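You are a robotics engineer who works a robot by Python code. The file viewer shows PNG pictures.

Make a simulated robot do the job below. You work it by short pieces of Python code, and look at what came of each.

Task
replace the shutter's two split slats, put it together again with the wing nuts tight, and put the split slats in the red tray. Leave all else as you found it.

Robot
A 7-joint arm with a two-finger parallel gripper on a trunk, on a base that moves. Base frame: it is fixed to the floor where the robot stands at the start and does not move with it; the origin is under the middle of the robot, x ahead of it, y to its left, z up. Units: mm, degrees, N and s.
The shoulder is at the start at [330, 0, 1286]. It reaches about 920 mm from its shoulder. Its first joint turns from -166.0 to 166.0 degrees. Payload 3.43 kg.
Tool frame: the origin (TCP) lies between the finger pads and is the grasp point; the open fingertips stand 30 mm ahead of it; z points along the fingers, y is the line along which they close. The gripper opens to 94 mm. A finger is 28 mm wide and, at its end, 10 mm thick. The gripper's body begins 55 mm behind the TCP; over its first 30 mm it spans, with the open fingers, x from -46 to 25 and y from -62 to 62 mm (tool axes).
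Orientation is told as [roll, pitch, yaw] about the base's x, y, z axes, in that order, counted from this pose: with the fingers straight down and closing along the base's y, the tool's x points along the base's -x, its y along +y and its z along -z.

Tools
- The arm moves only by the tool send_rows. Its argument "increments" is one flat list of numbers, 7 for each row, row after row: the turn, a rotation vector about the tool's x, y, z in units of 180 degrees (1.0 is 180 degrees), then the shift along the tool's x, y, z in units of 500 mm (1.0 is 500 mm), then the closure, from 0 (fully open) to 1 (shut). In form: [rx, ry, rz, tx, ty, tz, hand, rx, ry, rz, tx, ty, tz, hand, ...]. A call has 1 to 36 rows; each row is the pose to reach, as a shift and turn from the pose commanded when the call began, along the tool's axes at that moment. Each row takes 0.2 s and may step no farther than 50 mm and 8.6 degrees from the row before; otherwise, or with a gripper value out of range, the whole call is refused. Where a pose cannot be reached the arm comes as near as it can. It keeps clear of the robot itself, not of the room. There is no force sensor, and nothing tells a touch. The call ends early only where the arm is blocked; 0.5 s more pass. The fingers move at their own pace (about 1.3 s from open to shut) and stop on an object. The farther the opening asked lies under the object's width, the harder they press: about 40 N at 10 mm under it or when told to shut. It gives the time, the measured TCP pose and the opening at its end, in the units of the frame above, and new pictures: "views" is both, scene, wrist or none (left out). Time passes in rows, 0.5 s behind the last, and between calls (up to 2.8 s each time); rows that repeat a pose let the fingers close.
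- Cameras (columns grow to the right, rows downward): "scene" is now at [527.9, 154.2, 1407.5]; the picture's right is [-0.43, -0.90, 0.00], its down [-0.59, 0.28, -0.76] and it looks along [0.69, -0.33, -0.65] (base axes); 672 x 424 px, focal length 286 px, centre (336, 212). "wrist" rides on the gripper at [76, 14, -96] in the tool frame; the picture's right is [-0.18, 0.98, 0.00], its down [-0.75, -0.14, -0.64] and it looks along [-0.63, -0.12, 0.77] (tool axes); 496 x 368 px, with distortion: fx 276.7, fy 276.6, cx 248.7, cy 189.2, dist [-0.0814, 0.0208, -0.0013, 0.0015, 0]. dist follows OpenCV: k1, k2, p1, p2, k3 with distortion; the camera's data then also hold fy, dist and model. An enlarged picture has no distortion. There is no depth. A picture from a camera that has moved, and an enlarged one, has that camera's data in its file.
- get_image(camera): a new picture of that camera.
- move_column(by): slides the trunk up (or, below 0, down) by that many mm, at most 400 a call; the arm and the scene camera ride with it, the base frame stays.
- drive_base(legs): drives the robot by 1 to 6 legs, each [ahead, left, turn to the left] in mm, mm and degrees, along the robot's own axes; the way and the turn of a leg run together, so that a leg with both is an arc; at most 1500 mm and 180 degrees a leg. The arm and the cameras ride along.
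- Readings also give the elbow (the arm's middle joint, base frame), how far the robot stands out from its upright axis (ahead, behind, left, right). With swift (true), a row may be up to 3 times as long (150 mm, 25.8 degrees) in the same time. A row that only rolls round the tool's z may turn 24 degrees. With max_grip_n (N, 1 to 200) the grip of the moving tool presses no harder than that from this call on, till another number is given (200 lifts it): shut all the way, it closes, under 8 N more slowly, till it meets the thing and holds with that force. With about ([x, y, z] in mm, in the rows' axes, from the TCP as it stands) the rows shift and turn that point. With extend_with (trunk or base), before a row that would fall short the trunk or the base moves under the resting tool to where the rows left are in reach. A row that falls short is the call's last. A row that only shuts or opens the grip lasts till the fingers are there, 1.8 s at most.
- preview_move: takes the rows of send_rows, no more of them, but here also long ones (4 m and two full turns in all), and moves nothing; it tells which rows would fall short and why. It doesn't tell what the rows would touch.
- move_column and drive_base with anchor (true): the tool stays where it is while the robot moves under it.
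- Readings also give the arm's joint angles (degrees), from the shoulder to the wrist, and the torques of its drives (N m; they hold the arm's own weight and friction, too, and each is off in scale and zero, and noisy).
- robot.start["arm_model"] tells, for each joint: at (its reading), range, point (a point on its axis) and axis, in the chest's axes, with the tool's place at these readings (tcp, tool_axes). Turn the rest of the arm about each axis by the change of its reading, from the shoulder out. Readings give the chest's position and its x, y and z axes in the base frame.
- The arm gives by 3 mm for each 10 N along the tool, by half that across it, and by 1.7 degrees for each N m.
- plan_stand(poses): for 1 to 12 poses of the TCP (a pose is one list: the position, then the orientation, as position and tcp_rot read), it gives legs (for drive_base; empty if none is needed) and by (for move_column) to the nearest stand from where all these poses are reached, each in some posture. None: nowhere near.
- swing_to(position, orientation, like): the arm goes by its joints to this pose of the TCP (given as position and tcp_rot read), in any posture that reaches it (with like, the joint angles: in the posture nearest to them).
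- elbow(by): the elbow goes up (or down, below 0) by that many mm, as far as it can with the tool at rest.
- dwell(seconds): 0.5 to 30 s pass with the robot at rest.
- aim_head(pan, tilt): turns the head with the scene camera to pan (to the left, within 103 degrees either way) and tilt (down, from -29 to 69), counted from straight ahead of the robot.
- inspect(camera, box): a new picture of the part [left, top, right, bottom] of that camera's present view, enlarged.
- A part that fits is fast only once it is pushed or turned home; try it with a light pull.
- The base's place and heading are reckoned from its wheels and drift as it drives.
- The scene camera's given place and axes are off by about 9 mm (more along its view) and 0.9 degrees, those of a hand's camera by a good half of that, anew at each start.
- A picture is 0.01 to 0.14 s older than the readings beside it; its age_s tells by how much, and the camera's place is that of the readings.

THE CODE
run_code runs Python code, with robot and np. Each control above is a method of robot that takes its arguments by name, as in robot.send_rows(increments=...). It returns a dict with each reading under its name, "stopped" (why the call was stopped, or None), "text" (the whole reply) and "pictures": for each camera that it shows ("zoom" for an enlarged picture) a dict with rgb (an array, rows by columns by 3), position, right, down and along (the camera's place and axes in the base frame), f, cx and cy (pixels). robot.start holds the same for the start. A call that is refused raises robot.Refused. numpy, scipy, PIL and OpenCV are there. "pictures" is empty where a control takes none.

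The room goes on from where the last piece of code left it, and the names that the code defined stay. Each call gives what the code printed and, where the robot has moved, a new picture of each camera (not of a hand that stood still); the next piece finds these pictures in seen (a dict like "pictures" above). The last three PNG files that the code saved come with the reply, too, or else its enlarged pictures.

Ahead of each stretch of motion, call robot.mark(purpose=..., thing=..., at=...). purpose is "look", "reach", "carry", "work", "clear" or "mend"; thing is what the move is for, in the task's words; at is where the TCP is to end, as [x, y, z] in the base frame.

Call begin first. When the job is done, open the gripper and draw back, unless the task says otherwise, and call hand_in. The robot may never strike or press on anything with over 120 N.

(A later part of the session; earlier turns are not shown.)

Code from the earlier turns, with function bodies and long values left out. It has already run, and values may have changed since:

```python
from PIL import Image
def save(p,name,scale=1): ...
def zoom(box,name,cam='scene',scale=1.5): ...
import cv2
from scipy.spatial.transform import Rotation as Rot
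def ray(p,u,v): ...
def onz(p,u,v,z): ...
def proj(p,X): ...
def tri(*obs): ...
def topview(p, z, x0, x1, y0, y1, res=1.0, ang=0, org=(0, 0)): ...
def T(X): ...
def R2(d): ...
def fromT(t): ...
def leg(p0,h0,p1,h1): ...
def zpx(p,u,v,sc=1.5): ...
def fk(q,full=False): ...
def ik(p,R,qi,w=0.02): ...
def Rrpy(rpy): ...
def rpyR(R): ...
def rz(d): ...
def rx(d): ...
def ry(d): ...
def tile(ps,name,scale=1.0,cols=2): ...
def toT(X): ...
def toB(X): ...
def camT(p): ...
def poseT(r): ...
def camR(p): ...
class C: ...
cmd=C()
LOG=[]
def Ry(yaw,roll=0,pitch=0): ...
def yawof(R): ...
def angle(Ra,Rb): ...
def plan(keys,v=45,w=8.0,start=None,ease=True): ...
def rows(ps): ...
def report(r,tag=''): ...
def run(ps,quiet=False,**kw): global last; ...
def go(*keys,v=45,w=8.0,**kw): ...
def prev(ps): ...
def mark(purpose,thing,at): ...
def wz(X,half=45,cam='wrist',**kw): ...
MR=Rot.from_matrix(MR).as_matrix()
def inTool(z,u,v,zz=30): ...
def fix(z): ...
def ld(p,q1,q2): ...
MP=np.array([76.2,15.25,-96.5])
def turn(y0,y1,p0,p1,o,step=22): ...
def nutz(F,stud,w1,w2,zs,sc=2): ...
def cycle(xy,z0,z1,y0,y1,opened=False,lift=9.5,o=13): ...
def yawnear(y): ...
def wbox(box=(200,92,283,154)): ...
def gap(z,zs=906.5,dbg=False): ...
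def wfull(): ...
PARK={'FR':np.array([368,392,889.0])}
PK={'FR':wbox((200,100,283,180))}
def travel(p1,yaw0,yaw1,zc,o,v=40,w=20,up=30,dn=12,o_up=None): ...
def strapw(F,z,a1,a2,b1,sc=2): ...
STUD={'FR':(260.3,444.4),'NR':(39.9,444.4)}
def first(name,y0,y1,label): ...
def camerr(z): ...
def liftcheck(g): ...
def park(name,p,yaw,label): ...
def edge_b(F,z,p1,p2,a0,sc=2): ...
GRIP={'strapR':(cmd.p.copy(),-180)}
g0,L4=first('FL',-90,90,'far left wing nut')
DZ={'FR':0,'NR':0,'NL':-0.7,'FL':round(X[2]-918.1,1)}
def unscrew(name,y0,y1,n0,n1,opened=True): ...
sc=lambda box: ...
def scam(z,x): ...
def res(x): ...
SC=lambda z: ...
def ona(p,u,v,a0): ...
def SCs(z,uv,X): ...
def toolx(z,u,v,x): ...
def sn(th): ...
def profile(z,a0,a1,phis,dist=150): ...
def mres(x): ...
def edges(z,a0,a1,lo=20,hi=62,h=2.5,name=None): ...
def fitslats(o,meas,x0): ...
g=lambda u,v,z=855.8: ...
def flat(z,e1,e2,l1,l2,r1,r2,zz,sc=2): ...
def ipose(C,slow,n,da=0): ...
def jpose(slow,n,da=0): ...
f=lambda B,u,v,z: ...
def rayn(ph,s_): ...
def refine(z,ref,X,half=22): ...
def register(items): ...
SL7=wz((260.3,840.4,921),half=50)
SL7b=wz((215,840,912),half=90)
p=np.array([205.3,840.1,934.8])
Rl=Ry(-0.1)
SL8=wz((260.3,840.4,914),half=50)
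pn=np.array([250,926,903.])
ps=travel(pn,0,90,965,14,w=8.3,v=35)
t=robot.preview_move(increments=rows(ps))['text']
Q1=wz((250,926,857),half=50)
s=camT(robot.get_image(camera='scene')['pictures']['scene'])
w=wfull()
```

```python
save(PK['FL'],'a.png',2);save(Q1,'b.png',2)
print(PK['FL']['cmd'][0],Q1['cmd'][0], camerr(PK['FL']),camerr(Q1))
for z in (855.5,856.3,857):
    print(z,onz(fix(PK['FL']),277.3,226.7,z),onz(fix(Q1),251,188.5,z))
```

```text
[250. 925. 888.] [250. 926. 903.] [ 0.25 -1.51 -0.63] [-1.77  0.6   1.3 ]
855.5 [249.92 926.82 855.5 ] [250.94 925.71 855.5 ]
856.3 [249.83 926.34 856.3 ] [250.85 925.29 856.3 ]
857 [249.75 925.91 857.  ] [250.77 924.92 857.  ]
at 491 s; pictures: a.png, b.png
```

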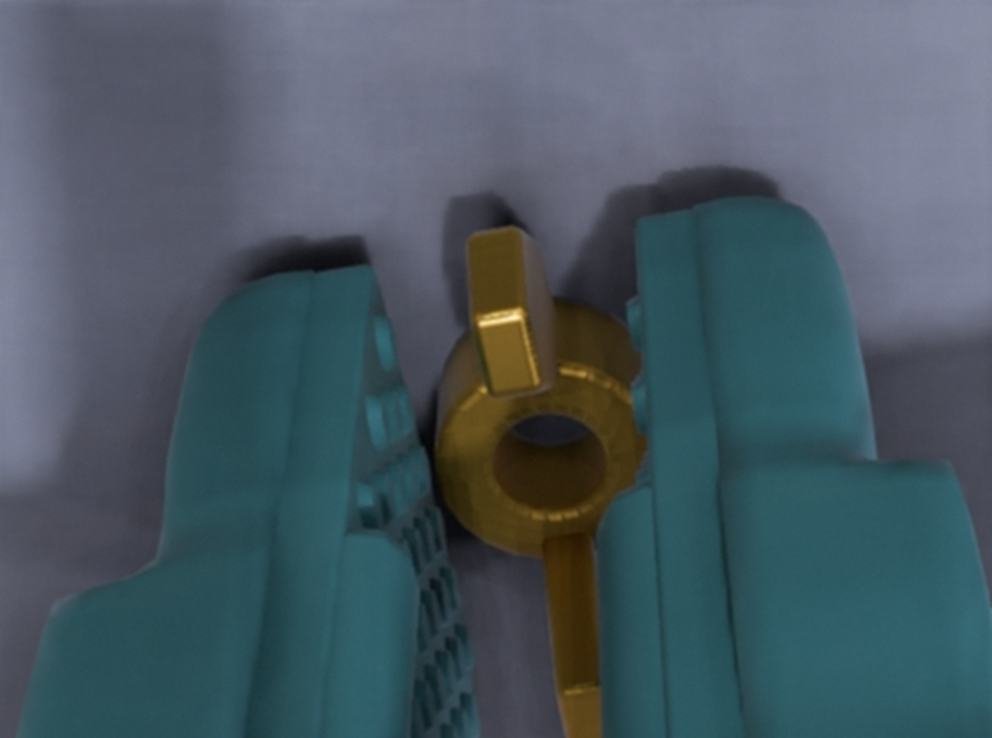

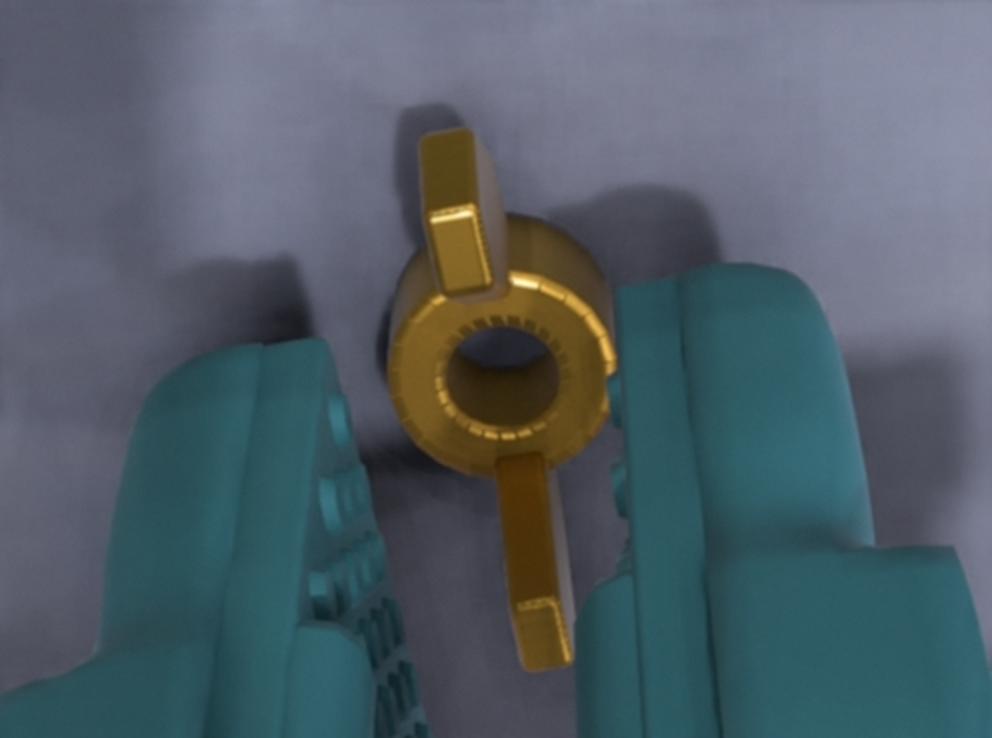

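```python
p=np.array([250.8,925.3,888.5]);mark('reach','far-left wing nut',p)
go((p+[0,0,4],None,14,8),(p,None,14,4))
Q2=wz((250.8,925.3,858),half=42);save(Q2,'a.png',2);print(camerr(Q2))
def nutcentre(z,u,v,zz=32.2):
    return inTool(z,u,v,zz)
```

```text
t 492.3 cmd [250.8 925.3 888.5] err [-1.67 -0.32  1.  ] rot [-0.   0.2  0.1] open 13.7 q [-85, 61, 105, 81, -63, -72, -85] chz 1397.7 
[-1.81  0.19  0.36]
at 492 s; pictures: scene, wrist, a.png
```

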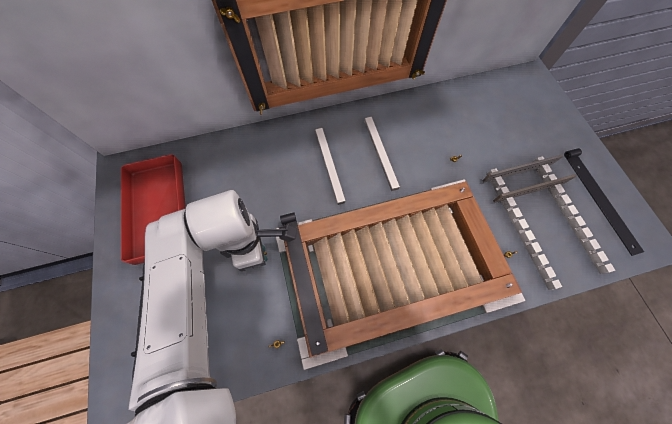

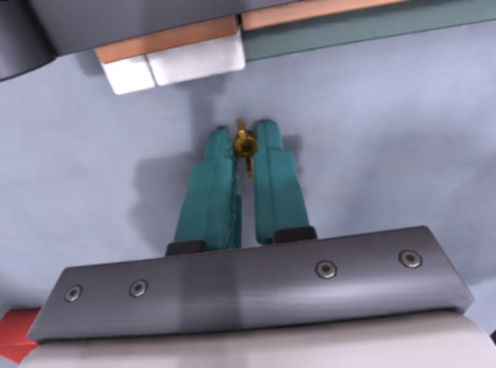

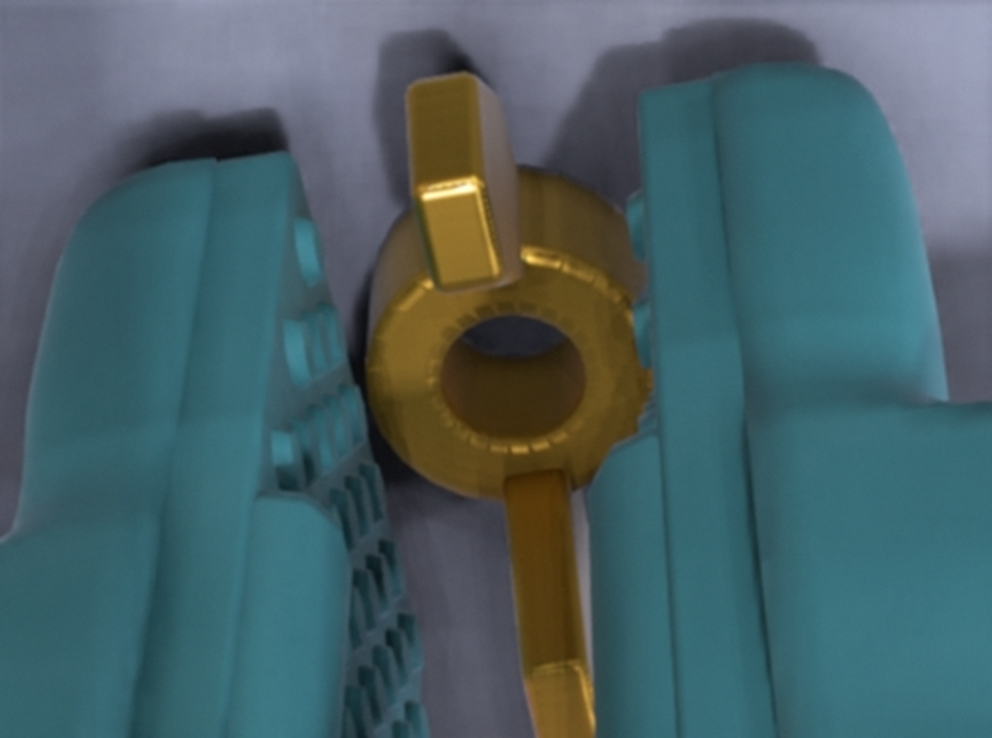

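```python
for zz in (31.5,32.2,33): print(zz,inTool(Q2,513/2,377/2,zz), inTool(PK['FL'],551/2,462/2,zz))
# depth from hub diameter
def dist(z,u1,v1,u2,v2,zz): return np.linalg.norm(inTool(z,u1/2,v1/2,zz)-inTool(z,u2/2,v2/2,zz))
print(dist(Q2,441,385,585,370,32.2),dist(PK['FL'],493,468,607,455,32.2))
print(inTool(Q2,448/2,187/2,21),inTool(Q2,556/2,668/2,21))
print(MP,MR)
for e in LOG:
    pass
# history of the FL removal
idx=[i for i,e in enumerate(LOG) if abs(e[0][0]-260.4)<1 and abs(e[0][1]-840.5)<1]
for i in idx: print(i,LOG[i][0],round(yawof(LOG[i][1])),LOG[i][2],poseT(LOG[i][3])[0]-LOG[i][0],np.round(LOG[i][3]['joint angles']).astype(int).tolist(),LOG[i][3]['chest position'][2])
```

```text
31.5 [-0.24 -0.4  31.5 ] [-1.76 -0.13 31.5 ]
32.2 [-0.66 -0.48 32.2 ] [-2.18 -0.21 32.2 ]
33 [-1.13 -0.58 33.  ] [-2.67 -0.31 33.  ]
6.665661907158208 6.836411718605084
[15.19  0.   21.  ] [-9.19 -0.09 21.  ]
[ 76.2   15.25 -96.5 ] [[-0.18 -0.75 -0.63]
 [ 0.98 -0.14 -0.12]
 [-0.   -0.64  0.77]]
63 [260.5 840.  964. ] -90 14 [-0.12 -0.27  1.8 ] [-80, 72, 110, 99, -69, -74, 74] 1398.3
64 [260.  841.1 948.7] -90 0 [ 0.08 -1.76  2.5 ] [-80, 71, 111, 98, -67, -73, 74] 1398.4
65 [260.  841.1 949.2] 90 0 [-0.  -2.2  2.4] [-89, 42, 86, 101, -43, -100, -86] 1399.4
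66 [260.  841.1 949.2] 90 13 [-0.77 -0.24  0.2 ] [-89, 42, 86, 100, -42, -100, -86] 1399.3
67 [260.4 840.5 948.6] 90 0 [-1.35 -3.02  1.9 ] [-89, 41, 86, 100, -42, -101, -86] 1401.2
68 [260.4 840.5 949.1] 90 0 [-0.4 -1.1  1.1] [-90, 40, 86, 101, -41, -101, -86] 1401.0
69 [260.4 840.5 949.6] 90 0 [-1.5 -1.4  0.4] [-89, 40, 86, 101, -41, -101, -86] 1401.4
70 [260.4 840.5 950.1] 90 0 [-0.98 -1.04  1.2 ] [-89, 40, 85, 101, -41, -102, -85] 1400.4
71 [260.4 840.5 950.6] 90 0 [-0.82 -1.66  1.1 ] [-89, 40, 85, 101, -40, -102, -85] 1400.7
72 [260.4 840.5 951.1] 90 0 [-0.66 -1.78  1.4 ] [-89, 40, 84, 101, -40, -102, -85] 1401.9
73 [260.4 840.5 951.6] 90 0 [-0.94 -0.82  0.  ] [-89, 39, 84, 101, -40, -102, -84] 1401.6
74 [260.4 840.5 952.1] 90 0 [-1.72 -1.36  1.3 ] [-90, 39, 84, 101, -40, -103, -84] 1401.4
75 [260.4 840.5 954. ] 90 0 [-0.12 -1.57 -0.5 ] [-90, 38, 84, 102, -40, -103, -84] 1402.0
76 [260.4 840.5 954.5] 90 0 [-0.93  0.18  0.5 ] [-89, 38, 83, 102, -40, -103, -84] 1401.8
77 [260.4 840.5 957.5] 90 0 [-0.6 -1.2  1.1] [-89, 39, 83, 102, -40, -104, -84] 1401.7
at 492 s; pictures: none, as the robot has not moved
```

```python
p=np.array([250.8,925.8,888.5])
run([(p,cmd.R,14),(p,cmd.R,0)])
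Q3=wz((250.8,925.3,862),half=42)
assert 1.2<last['opening']<3.6
t=np.array([260.4,840.5,966]);mark('carry','far-left wing nut',t)
ps=plan([(p+[0,0,10],None,None,10),((251,924,955),None,None,30),((255,890,978),None,None,30),((260.4,846,976),None,None,25),(t,None,None,10)])
run(ps)
Q4=wz((260.4,840.5,925),half=42);save(Q3,'a.png',2);save(Q4,'b.png',2);print(camerr(Q4))
```

```text
t 493.1 cmd [250.8 925.8 888.5] err [-1.39 -0.78  0.7 ] rot [-0.   0.2  0.1] open 2.4 q [-85, 61, 105, 81, -63, -72, -85] chz 1397.7 
 t 495.3 cmd [260.4 840.5 966. ] err [-0.14 -0.43  0.3 ] rot [-0.   0.2  0.1] open 2.5 q [-83, 65, 104, 100, -63, -82, -103] chz 1398.7 
[ 0.16 -0.43  1.84]
at 495 s; pictures: scene, wrist, a.png, b.png
```

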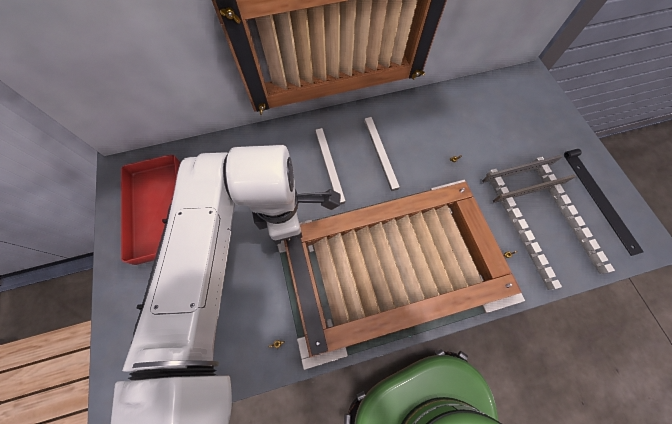

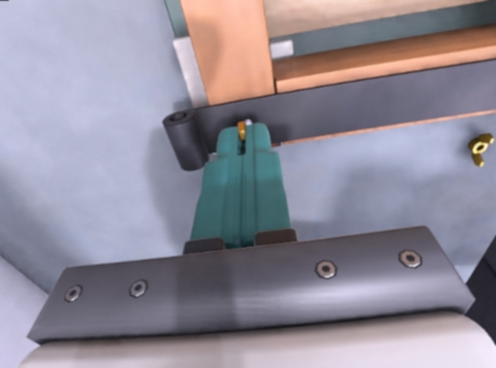

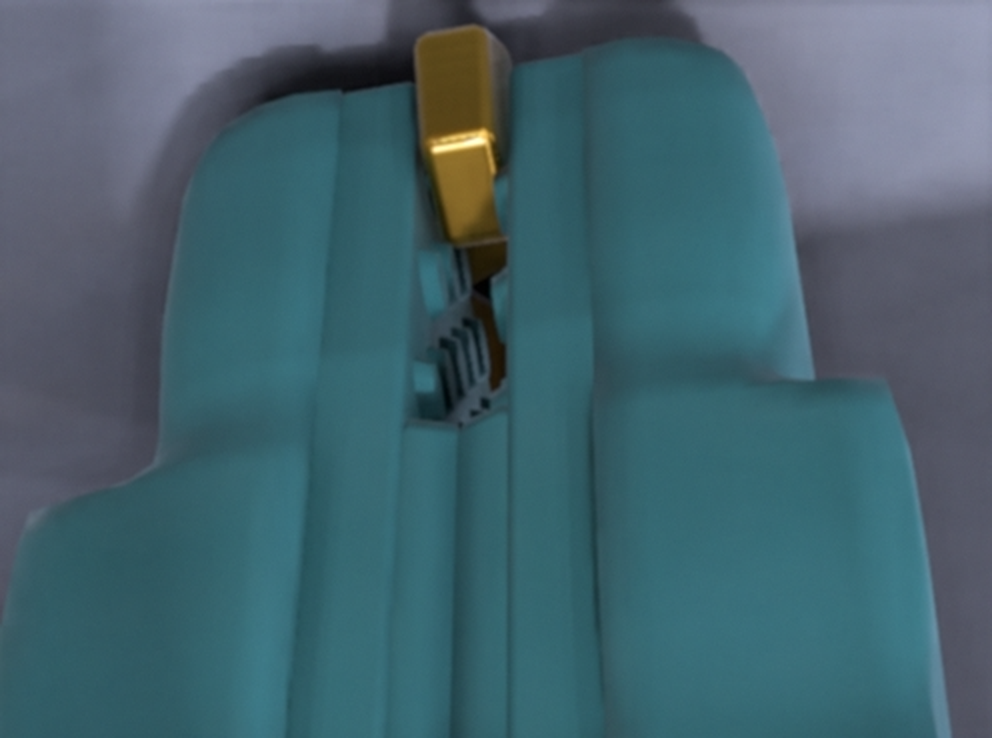

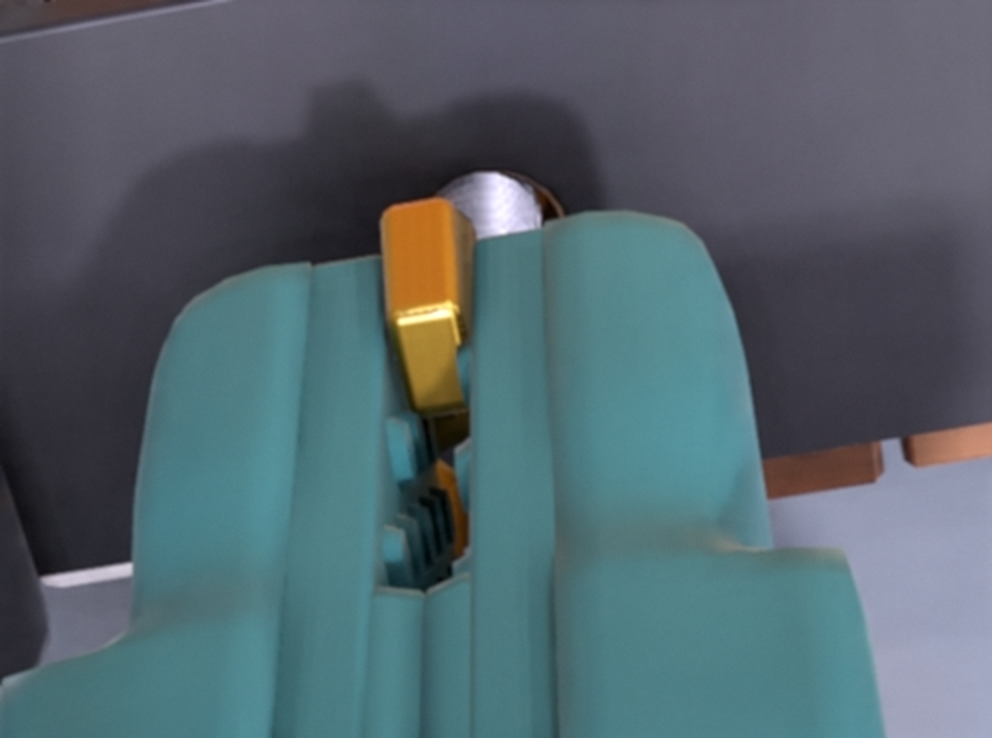

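```python
def circ(c,r,z,n=60):
    t=np.linspace(0,2*np.pi,n);return np.c_[c[0]+r*np.cos(t),c[1]+r*np.sin(t),np.full(n,z)]
def overlay(z,curves,name,s=2,F=None,crop=None):
    F=F or fix(z);im=np.array(Image.fromarray(z['rgb']).resize((z['rgb'].shape[1]*s,z['rgb'].shape[0]*s),Image.LANCZOS))
    for X,col in curves:
        uv=(np.array(proj(F,X))+0.5)*s-0.5
        cv2.polylines(im,[np.round(uv*16).astype(np.int32)],False,col,1,cv2.LINE_AA,4)
    if crop: im=im[crop[1]:crop[3],crop[0]:crop[2]]
    Image.fromarray(im).save(name)
Q4b=wz((260.4,840.5,910),half=20)
c=STUD['FL']
overlay(Q4b,[(circ(c,3.2,908.0),(255,0,0)),(circ(c,3.2,917.2),(0,255,0))],'a.png')
save(Q4b,'b.png',2)
```

```text
at 495 s; pictures: a.png, b.png
```

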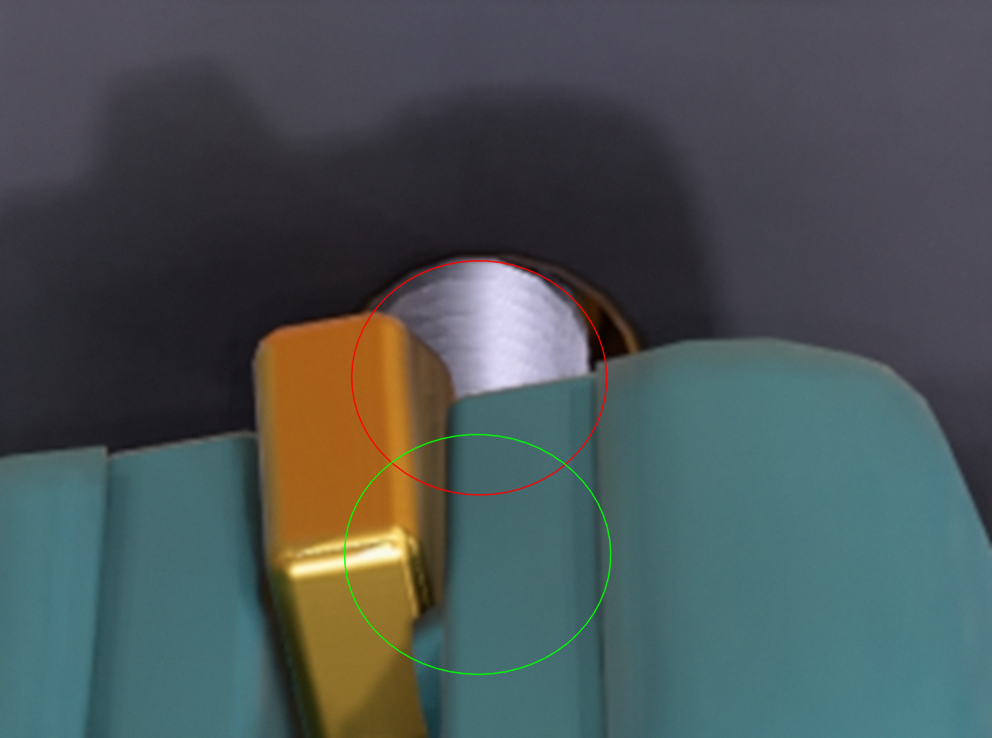

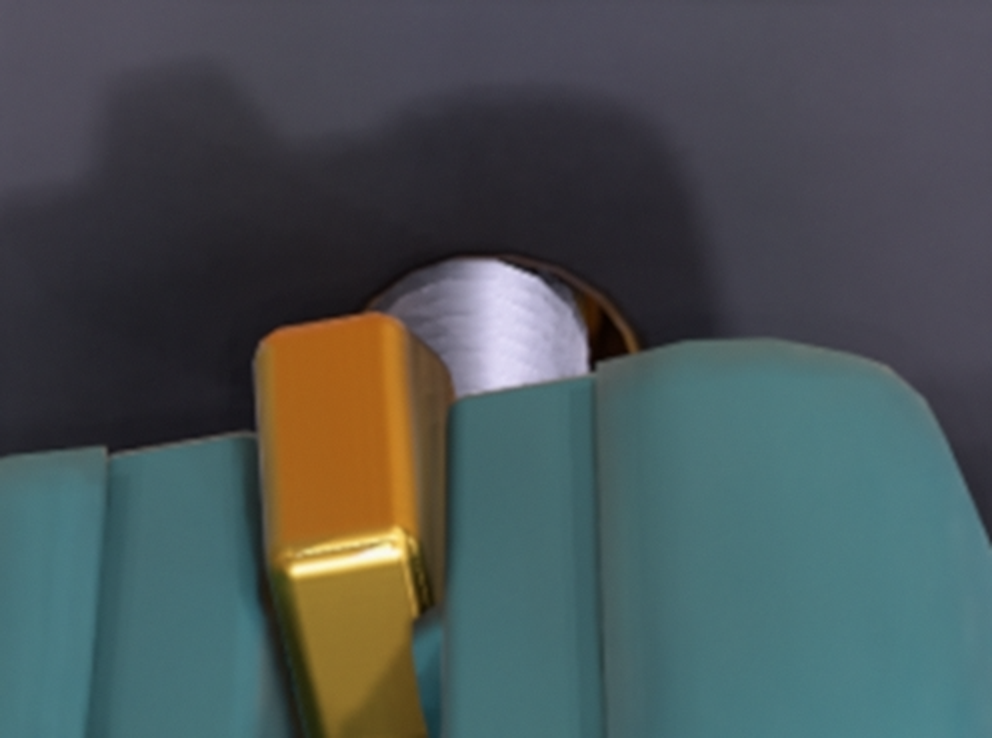

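```python
for n in ['SL6','SL7','SL7b','SL8','L3','L4']:
    z=globals()[n];print(n,z.get('cmd',[None])[0], round(yawof(z['cmd'][1])) if 'cmd' in z else None, z['f'])
tile([SL7,SL7b,SL8,L4],'a.png',1.5)
Q4w=wz((260.4,840.5,908),half=75);save(Q4w,'b.png',2)
```

```text
SL6 [ 205.  1009.7  878.3] 0 1361.0
SL7 [205.  840.4 951. ] 0 1362.2
SL7b [205.  840.4 951. ] 0 749.1
SL8 [205.3 840.1 940.8] 0 1359.8
L3 [260.5 840.  964. ] -90 1224.5
L4 [260.  841.1 949.2] 90 1132.1
at 495 s; pictures: a.png, b.png
```

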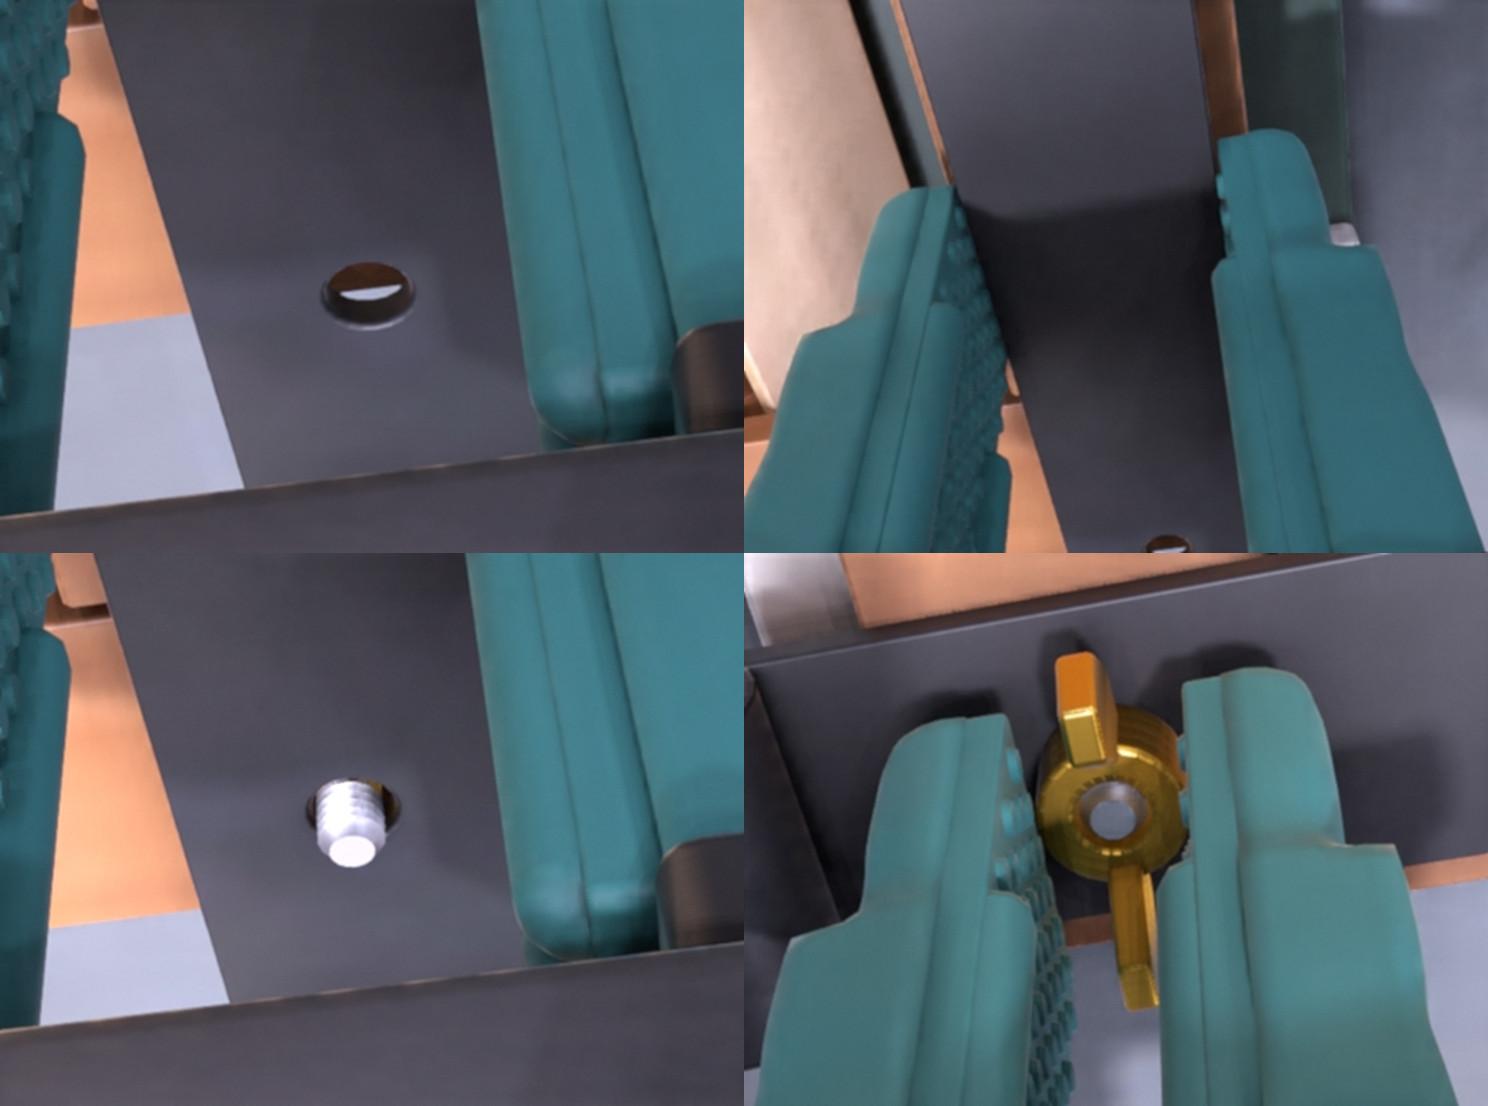

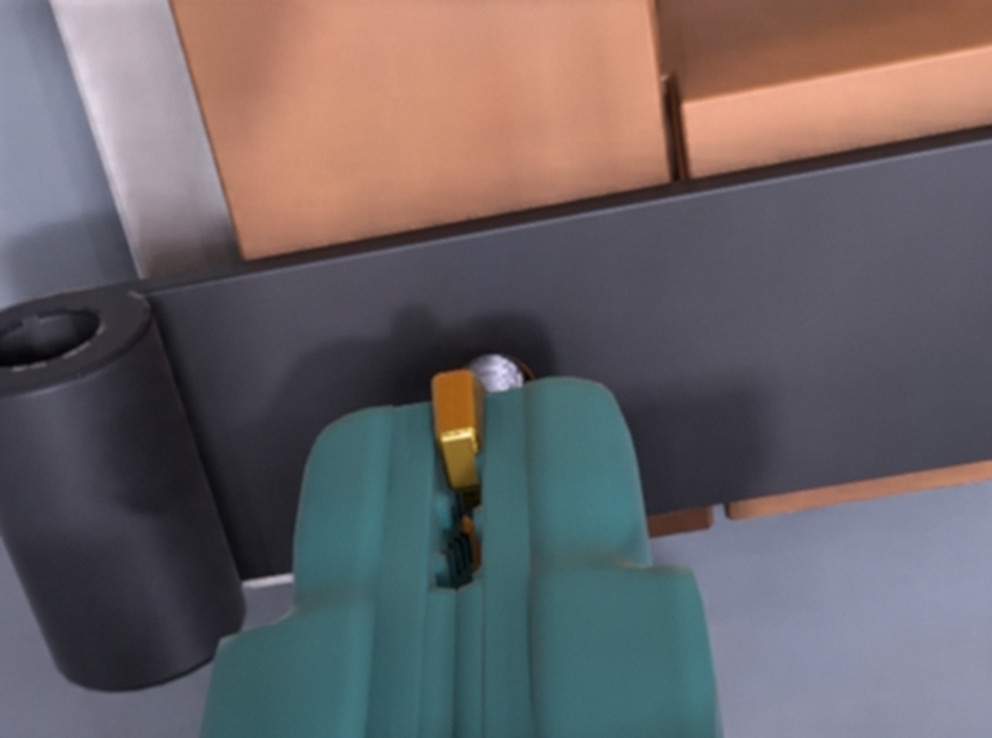

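```python
F=fix(Q4w)
for z in (907.5,908,909):
    e1=[onz(F,u/2,v/2,z) for u,v in [(150,295),(570,217),(992,140)]];e2=[onz(F,u/2,v/2,z) for u,v in [(245,578),(680,511),(992,462)]]
    print(z,np.array(e1)[:,:2].round(1).tolist(),np.array(e2)[:,:2].round(1).tolist())
F=fix(L4);print('L4 stud top',onz(F,(1112-744)/1.5,(819-553)/1.5,917.2))
print(onz(F,(1100-744)/1.5,(607-553)/1.5,908),onz(F,(1440-744)/1.5,(865-553)/1.5,908))
```

```text
907.5 [[289.3, 826.0], [250.6, 825.9], [213.9, 826.0]] [[289.2, 856.9], [244.7, 857.3], [214.3, 857.5]]
908 [[289.2, 825.8], [250.6, 825.7], [214.0, 825.8]] [[289.0, 856.6], [244.7, 857.0], [214.4, 857.2]]
909 [[288.9, 825.4], [250.6, 825.3], [214.2, 825.4]] [[288.7, 856.0], [244.7, 856.4], [214.6, 856.6]]
L4 stud top [260.81 840.2  917.2 ]
[258.95 824.93 908.  ] [232.23 856.32 908.  ]
at 495 s; pictures: none, as the robot has not moved
```

```python
STUD['FL']=(260.4,840.9);xy=STUD['FL']
P_=lambda xy,z:np.array([xy[0],xy[1],z])
mark('work','far-left wing nut',P_(xy,947.6))
g0=wbox((200,86,283,148));print(gap(g0,908-2.6))
go((P_(xy,958),None,0,5),(P_(xy,952.0),None,0,2.5))
g1=wbox((200,86,283,148));print(gap(g0),gap(g1),camerr(g1),last['joint torques']);tile([g0,g1],'a.png',1.5)
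```

```text
(np.float64(33.02637896381077), np.float64(15.319942851556675))
 t 496.9 cmd [260.4 840.9 952. ] err [-0.66 -1.18  2.2 ] rot [-0.1  0.2 -0. ] open 2.5 q [-83, 64, 105, 98, -62, -81, -102] chz 1398.6 
(np.float64(32.81707680034776), np.float64(15.74621950886592)) (np.float64(18.38192122268481), np.float64(15.561281246050498)) [-1.46 -1.3   0.59] [1.02, 14.74, -7.45, 2.95, -0.77, 0.05, 0.35]
at 497 s; pictures: scene, wrist, a.png
```

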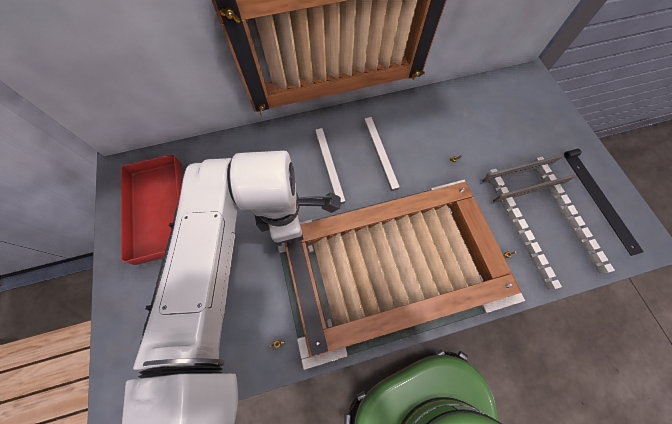

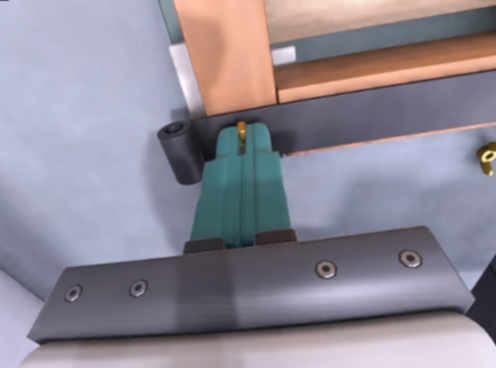

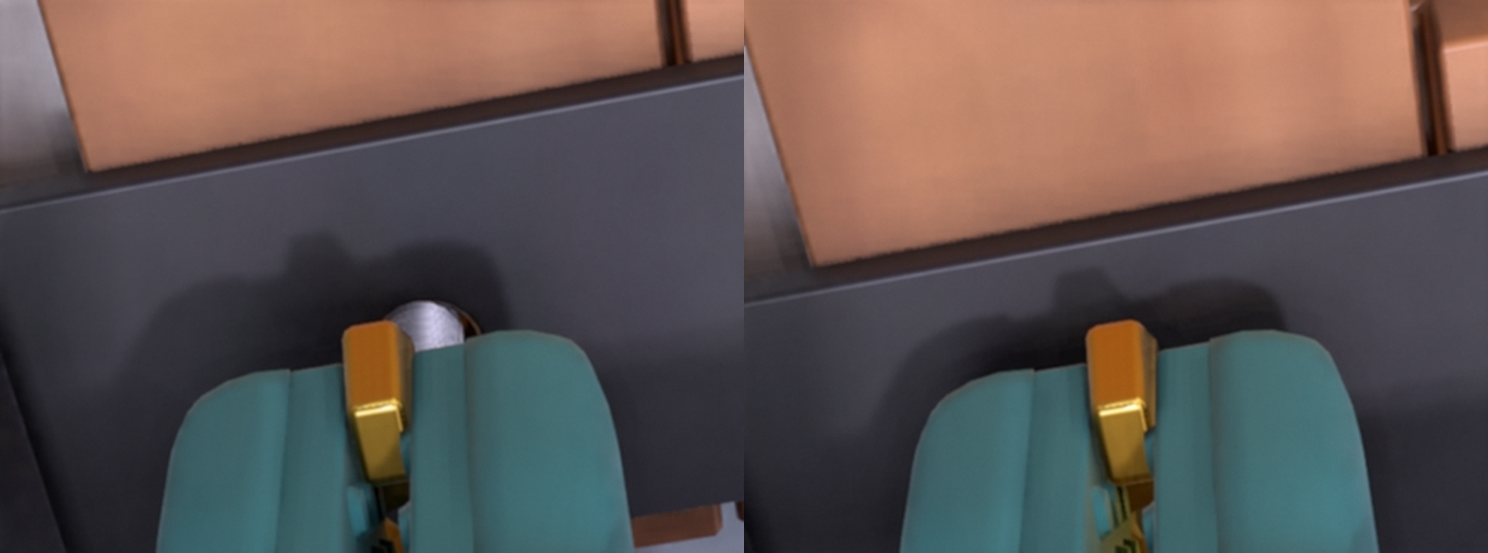

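```python
ps=[(P_(xy,951.0),Ry(90),0)]+turn(90,-90,P_(xy,951.0),P_(xy,950.6),0,step=20)
r=run(ps);g2=wbox((200,86,283,148));print(gap(g2),camerr(g2),r['joint torques'])
r=run([(cmd.p.copy(),cmd.R,13)])
Q5=wz((260.4,840.9,918),half=42);save(Q5,'b.png',2);save(g2,'a.png',1.5)
```

```text
t 499.6 cmd [260.4 840.9 950.6] err [-0.84 -0.92  1.5 ] rot [-0.2  0.2  0.4] open 2.5 q [-73, 83, 122, 97, -78, -59, 69] chz 1397.8 
(np.float64(21.79659809914085), np.float64(17.79801389802617)) [-0.48 -1.02  1.43] [1.03, 18.48, -6.4, -0.42, 0.11, -0.04, 0.46]
 t 500.3 cmd [260.4 840.9 950.6] err [-0.47  0.56  1.7 ] rot [-0.1  0.2 -0. ] open 13.2 q [-73, 83, 122, 97, -78, -59, 70] chz 1397.9
at 500 s; pictures: scene, wrist, b.png, a.png
```

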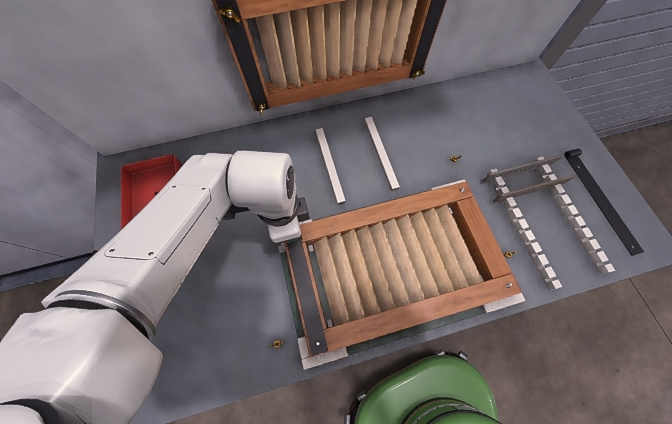

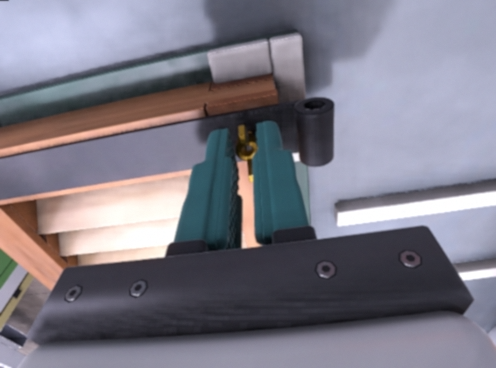

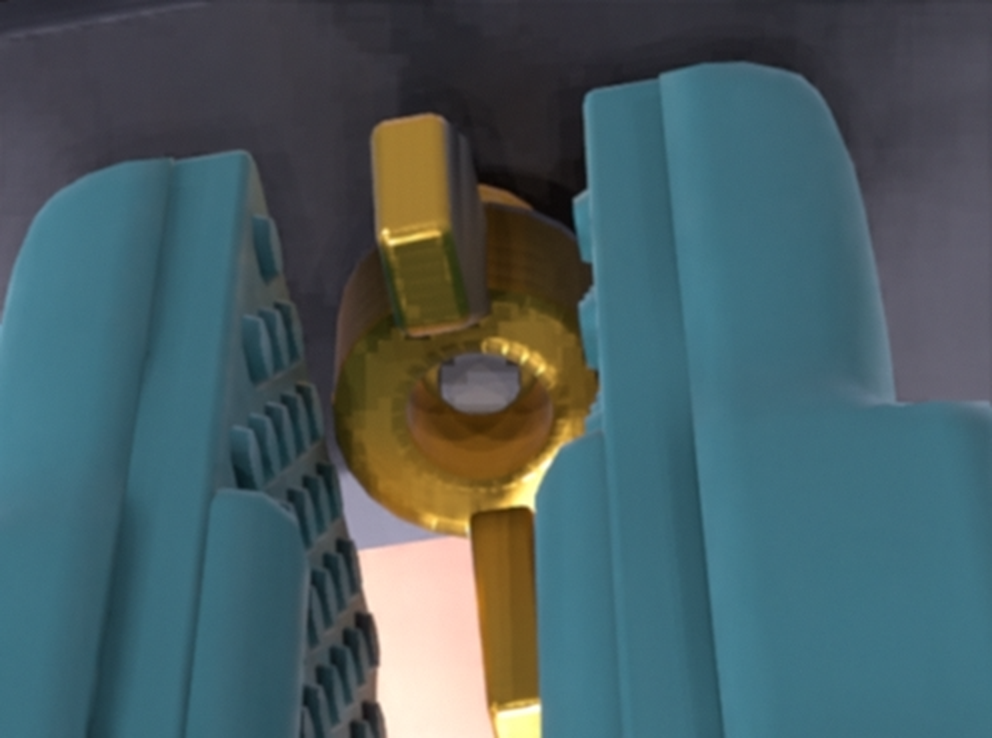

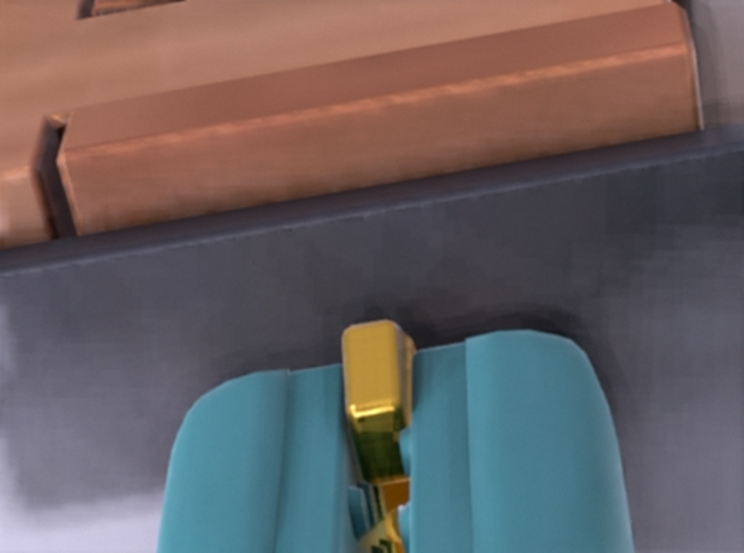

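```python
def rotz(r):
    p,R=poseT(r);return np.degrees(Rot.from_matrix(R@cmd.R.T).as_rotvec())[2]
def screw(name,y0,y1,zs,opened=True):
    xy=STUD[name]
    for i,z in enumerate(zs):
        r=run(cycle(xy,z,z-0.6,y0,y1,opened=(opened and i==0)),quiet=True)
        g=wbox((200,86,283,148));m=gap(g);ez=(camerr(g)[2]+poseT(r)[0][2]-cmd.p[2])/2
        print(round(z,1),'open',r['opening'],'gap',np.array(m),'ez %.1f'%ez,'rz %.1f'%rotz(r),np.round(r['joint angles']).astype(int).tolist(),'tq',r['joint torques'][6],'t',r['clock'])
        if not 1.2<r['opening']<3.4 or abs(rotz(r))>1.2: print('resists');break
    return g
g=screw('FL',90,-90,[951.4,950.9,950.4]);save(g,'a.png',1.5)
```

```text
951.4 open 2.2 gap [38.05 26.4 ] ez 0.5 rz -0.0 [-72, 84, 123, 97, -78, -59, 69] tq 0.37 t 505.8
950.9 open 2.2 gap [37.79 26.97] ez 0.3 rz -0.0 [-74, 82, 121, 97, -76, -61, 70] tq 0.37 t 512.0
950.4 open 0.0 gap [27.03 22.61] ez 9.6 rz 0.4 [-74, 83, 121, 98, -77, -61, 69] tq 0.3 t 517.9
resists
at 518 s; pictures: scene, wrist, a.png
```

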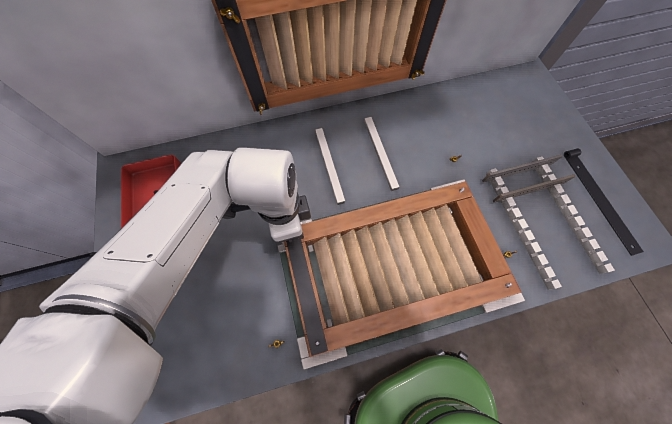

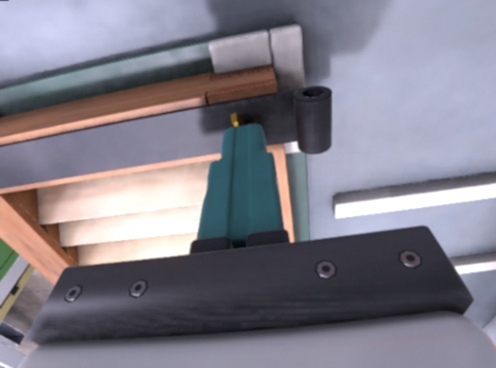

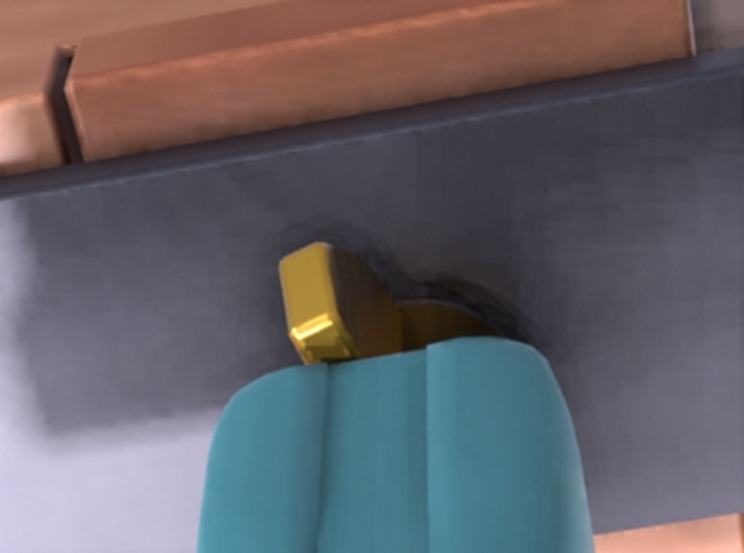

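```python
t=P_(xy,966);mark('mend','far-left wing nut',t)
run([(P_(xy,958),cmd.R,0),(P_(xy,964),cmd.R,6),(t,cmd.R,14),(t,cmd.R,14)])
Q6=wz((260.4,840.9,920),half=42);save(Q6,'a.png',2);print(camerr(Q6))
```

```text
t 518.7 cmd [260.4 840.9 966. ] err [-2.09  0.91  1.7 ] rot [-0.1  0.3  0.4] open 13.8 q [-74, 84, 121, 99, -78, -61, 69] chz 1398.2 
[-1.48  0.32  0.12]
at 519 s; pictures: scene, wrist, a.png
```

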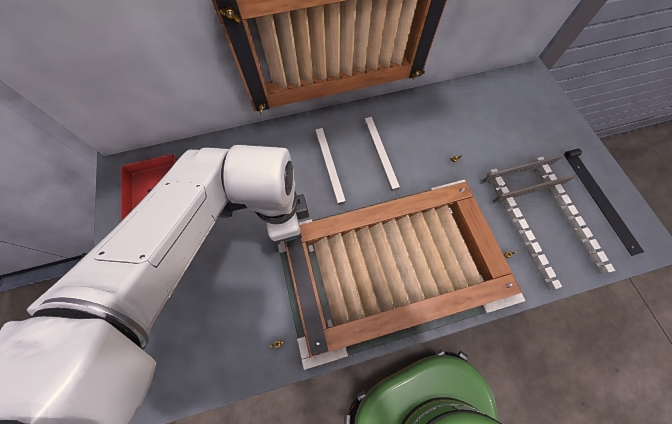

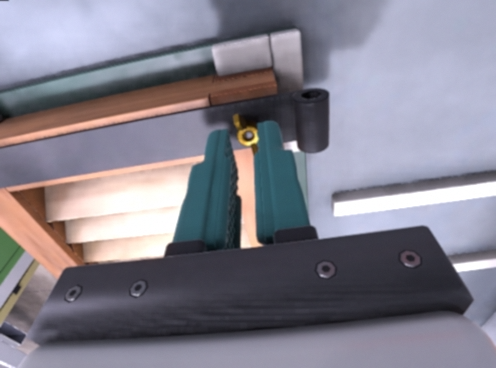

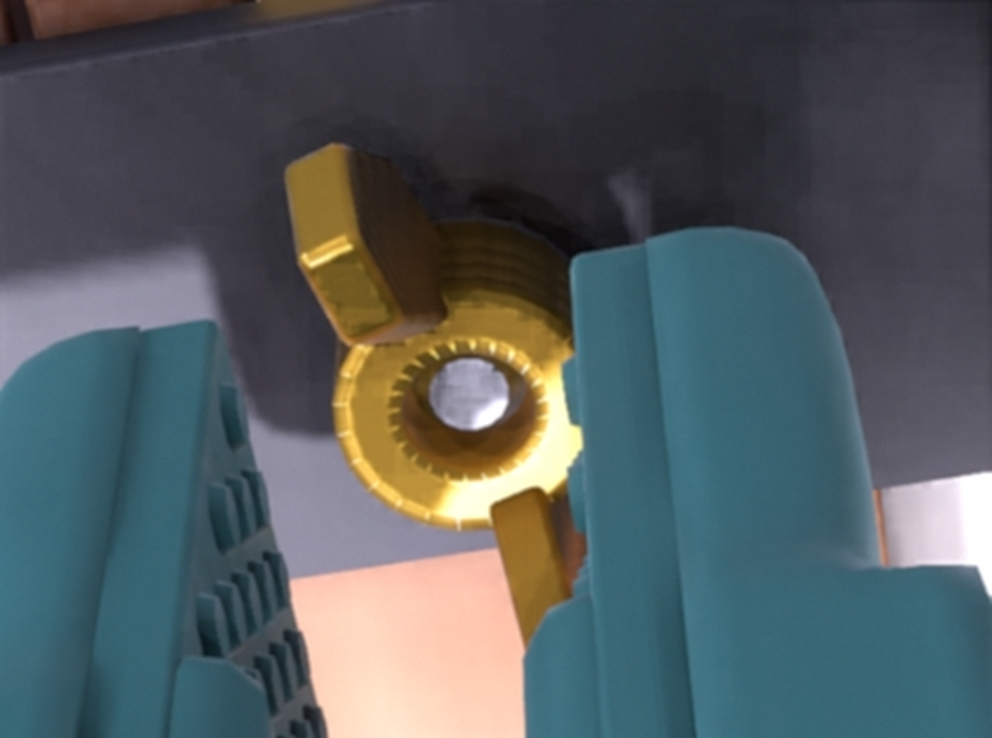

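```python
F=fix(Q1)
for z in (864,865,866,867,868,869):
    A_=onz(F,452/2,210/2,z);B_=onz(F,547/2,668/2,z);print(z,((A_+B_)/2).round(2),np.linalg.norm(A_-B_).round(2))
print(onz(F,251,188.5,856.3))
F=fix(Q6)
for z in (918,919,920):
    h=onz(F,467/2,410/2,z);print(z,h)
for z in (928,929,930,931):
    w_=onz(F,326/2,252/2,z);w2_=onz(F,368/2,337/2,z);print(z,w_,w2_,np.degrees(np.arctan2(*(w_-w2_)[[1,0]])),np.degrees(np.arctan2(w_[1]-840.9,w_[0]-onz(F,467/2,410/2,919)[0])))
print(onz(F,470/2,393/2,917.2))
```

```text
864 [250.88 925.94 864.  ] 29.8
865 [250.77 925.38 865.  ] 29.58
866 [250.65 924.81 866.  ] 29.36
867 [250.53 924.25 867.  ] 29.14
868 [250.41 923.69 868.  ] 28.92
869 [250.29 923.13 869.  ] 28.7
[250.85 925.29 856.3 ]
918 [260.69 838.14 918.  ]
919 [260.8  838.69 919.  ]
920 [260.9  839.24 920.  ]
928 [256.96 852.65 928.  ] [257.96 848.15 928.  ] 102.45831026175662 108.0624442674424
929 [257.1  853.13 929.  ] [258.09 848.66 929.  ] 102.45831026175615 106.80355901994109
930 [257.24 853.61 930.  ] [258.22 849.18 930.  ] 102.45831026175637 105.62453046468436
931 [257.38 854.09 931.  ] [258.35 849.69 931.  ] 102.45831026175618 104.51890318479224
[260.94 838.62 917.2 ]
at 519 s; pictures: none, as the robot has not moved
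```

```python
STUD['FL']=(260.5,840.2);xy=STUD['FL']
def cycle2(xy,z0,z1,y0,y1,opened=False,lift=13,o=14,ystart=None):
    P=lambda z:np.array([xy[0],xy[1],z]);ps=[]
    if not opened: ps.append((cmd.p.copy(),cmd.R,o))
    top=z0+lift
    if cmd.p[2]<top-1: ps.append((P(top),cmd.R,o))
    ya=yawnear(y1) if ystart is None else ystart
    ps+=turn(ya,y0,P(top),P(top),o,step=23)
    ps+=[(P(z0+4),Ry(y0),o),(P(z0),Ry(y0),o),(P(z0),Ry(y0),0)]
    ps+=turn(y0,y1,P(z0),P(z1),0,step=23)
    return ps
def stat(r,tag=''):
    g=wbox((200,86,283,148));ez=(camerr(g)[2]+poseT(r)[0][2]-cmd.p[2])/2
    print(tag,'open',r['opening'],'ez %.1f'%ez,'rz %.1f'%rotz(r),np.round(r['joint angles']).astype(int).tolist(),'tq',r['joint torques'][6],'t',r['clock']);return g,ez
mark('work','far-left wing nut',P_(xy,947.6))
r=run(cycle2(xy,951.0,950.5,105,-90,opened=True),quiet=True);g,ez=stat(r)
r=run([(cmd.p.copy(),cmd.R,14)],quiet=True)
Q7=wz((260.4,840.2,918),half=42);tile([g,Q7],'a.png',1.6)
```

```text
Traceback (most recent call last):
  File "code140", line 16, in <module>
    r=run(cycle2(xy,951.0,950.5,105,-90,opened=True),quiet=True);g,ez=stat(r)
  File "code19", line 41, in run
    ch=ps[i:i+36];r=robot.send_rows(increments=rows(ch),**kw);last=r
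                    ~~~~~~~~~~~~~~~^^^^^^^^^^^^^^^^^^^^^^^^^^
Refused: row 1 steps farther than a row can; nothing moved
at 519 s; pictures: scene, wrist
```

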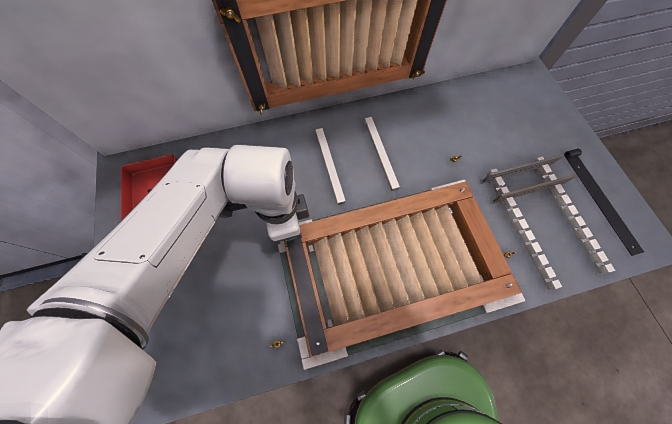

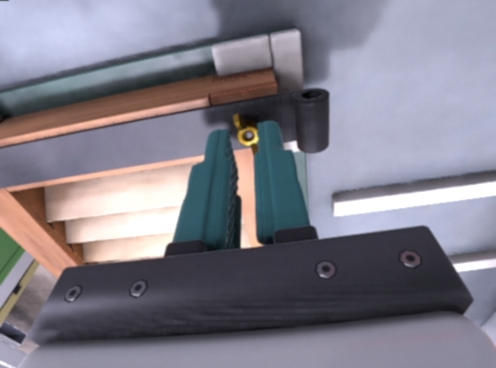

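```python
def cycle2(xy,z0,z1,y0,y1,opened=False,lift=13,o=14,ystart=None):
    P=lambda z:np.array([xy[0],xy[1],z]);ps=[]
    if not opened: ps.append((cmd.p.copy(),cmd.R,o))
    top=P(z0+lift)
    if cmd.p[2]<top[2]-1: ps.append((top,cmd.R,o))
    else: top=cmd.p.copy()
    ya=yawnear(y1) if ystart is None else ystart
    ps+=turn(ya,y0,top,top,o,step=23)
    ps+=[(P(z0+4),Ry(y0),o),(P(z0),Ry(y0),o),(P(z0),Ry(y0),0)]
    ps+=turn(y0,y1,P(z0),P(z1),0,step=23)
    return ps
r=run(cycle2(xy,951.0,950.5,105,-90,opened=True),quiet=True);g,ez=stat(r)
r=run([(cmd.p.copy(),cmd.R,14)],quiet=True)
Q7=wz((260.4,840.2,918),half=42);tile([g,Q7],'a.png',1.6)
```

```text
open 2.3 ez 1.1 rz -0.0 [-73, 83, 123, 97, -78, -59, 70] tq 0.3 t 524.4
at 525 s; pictures: scene, wrist, a.png
```

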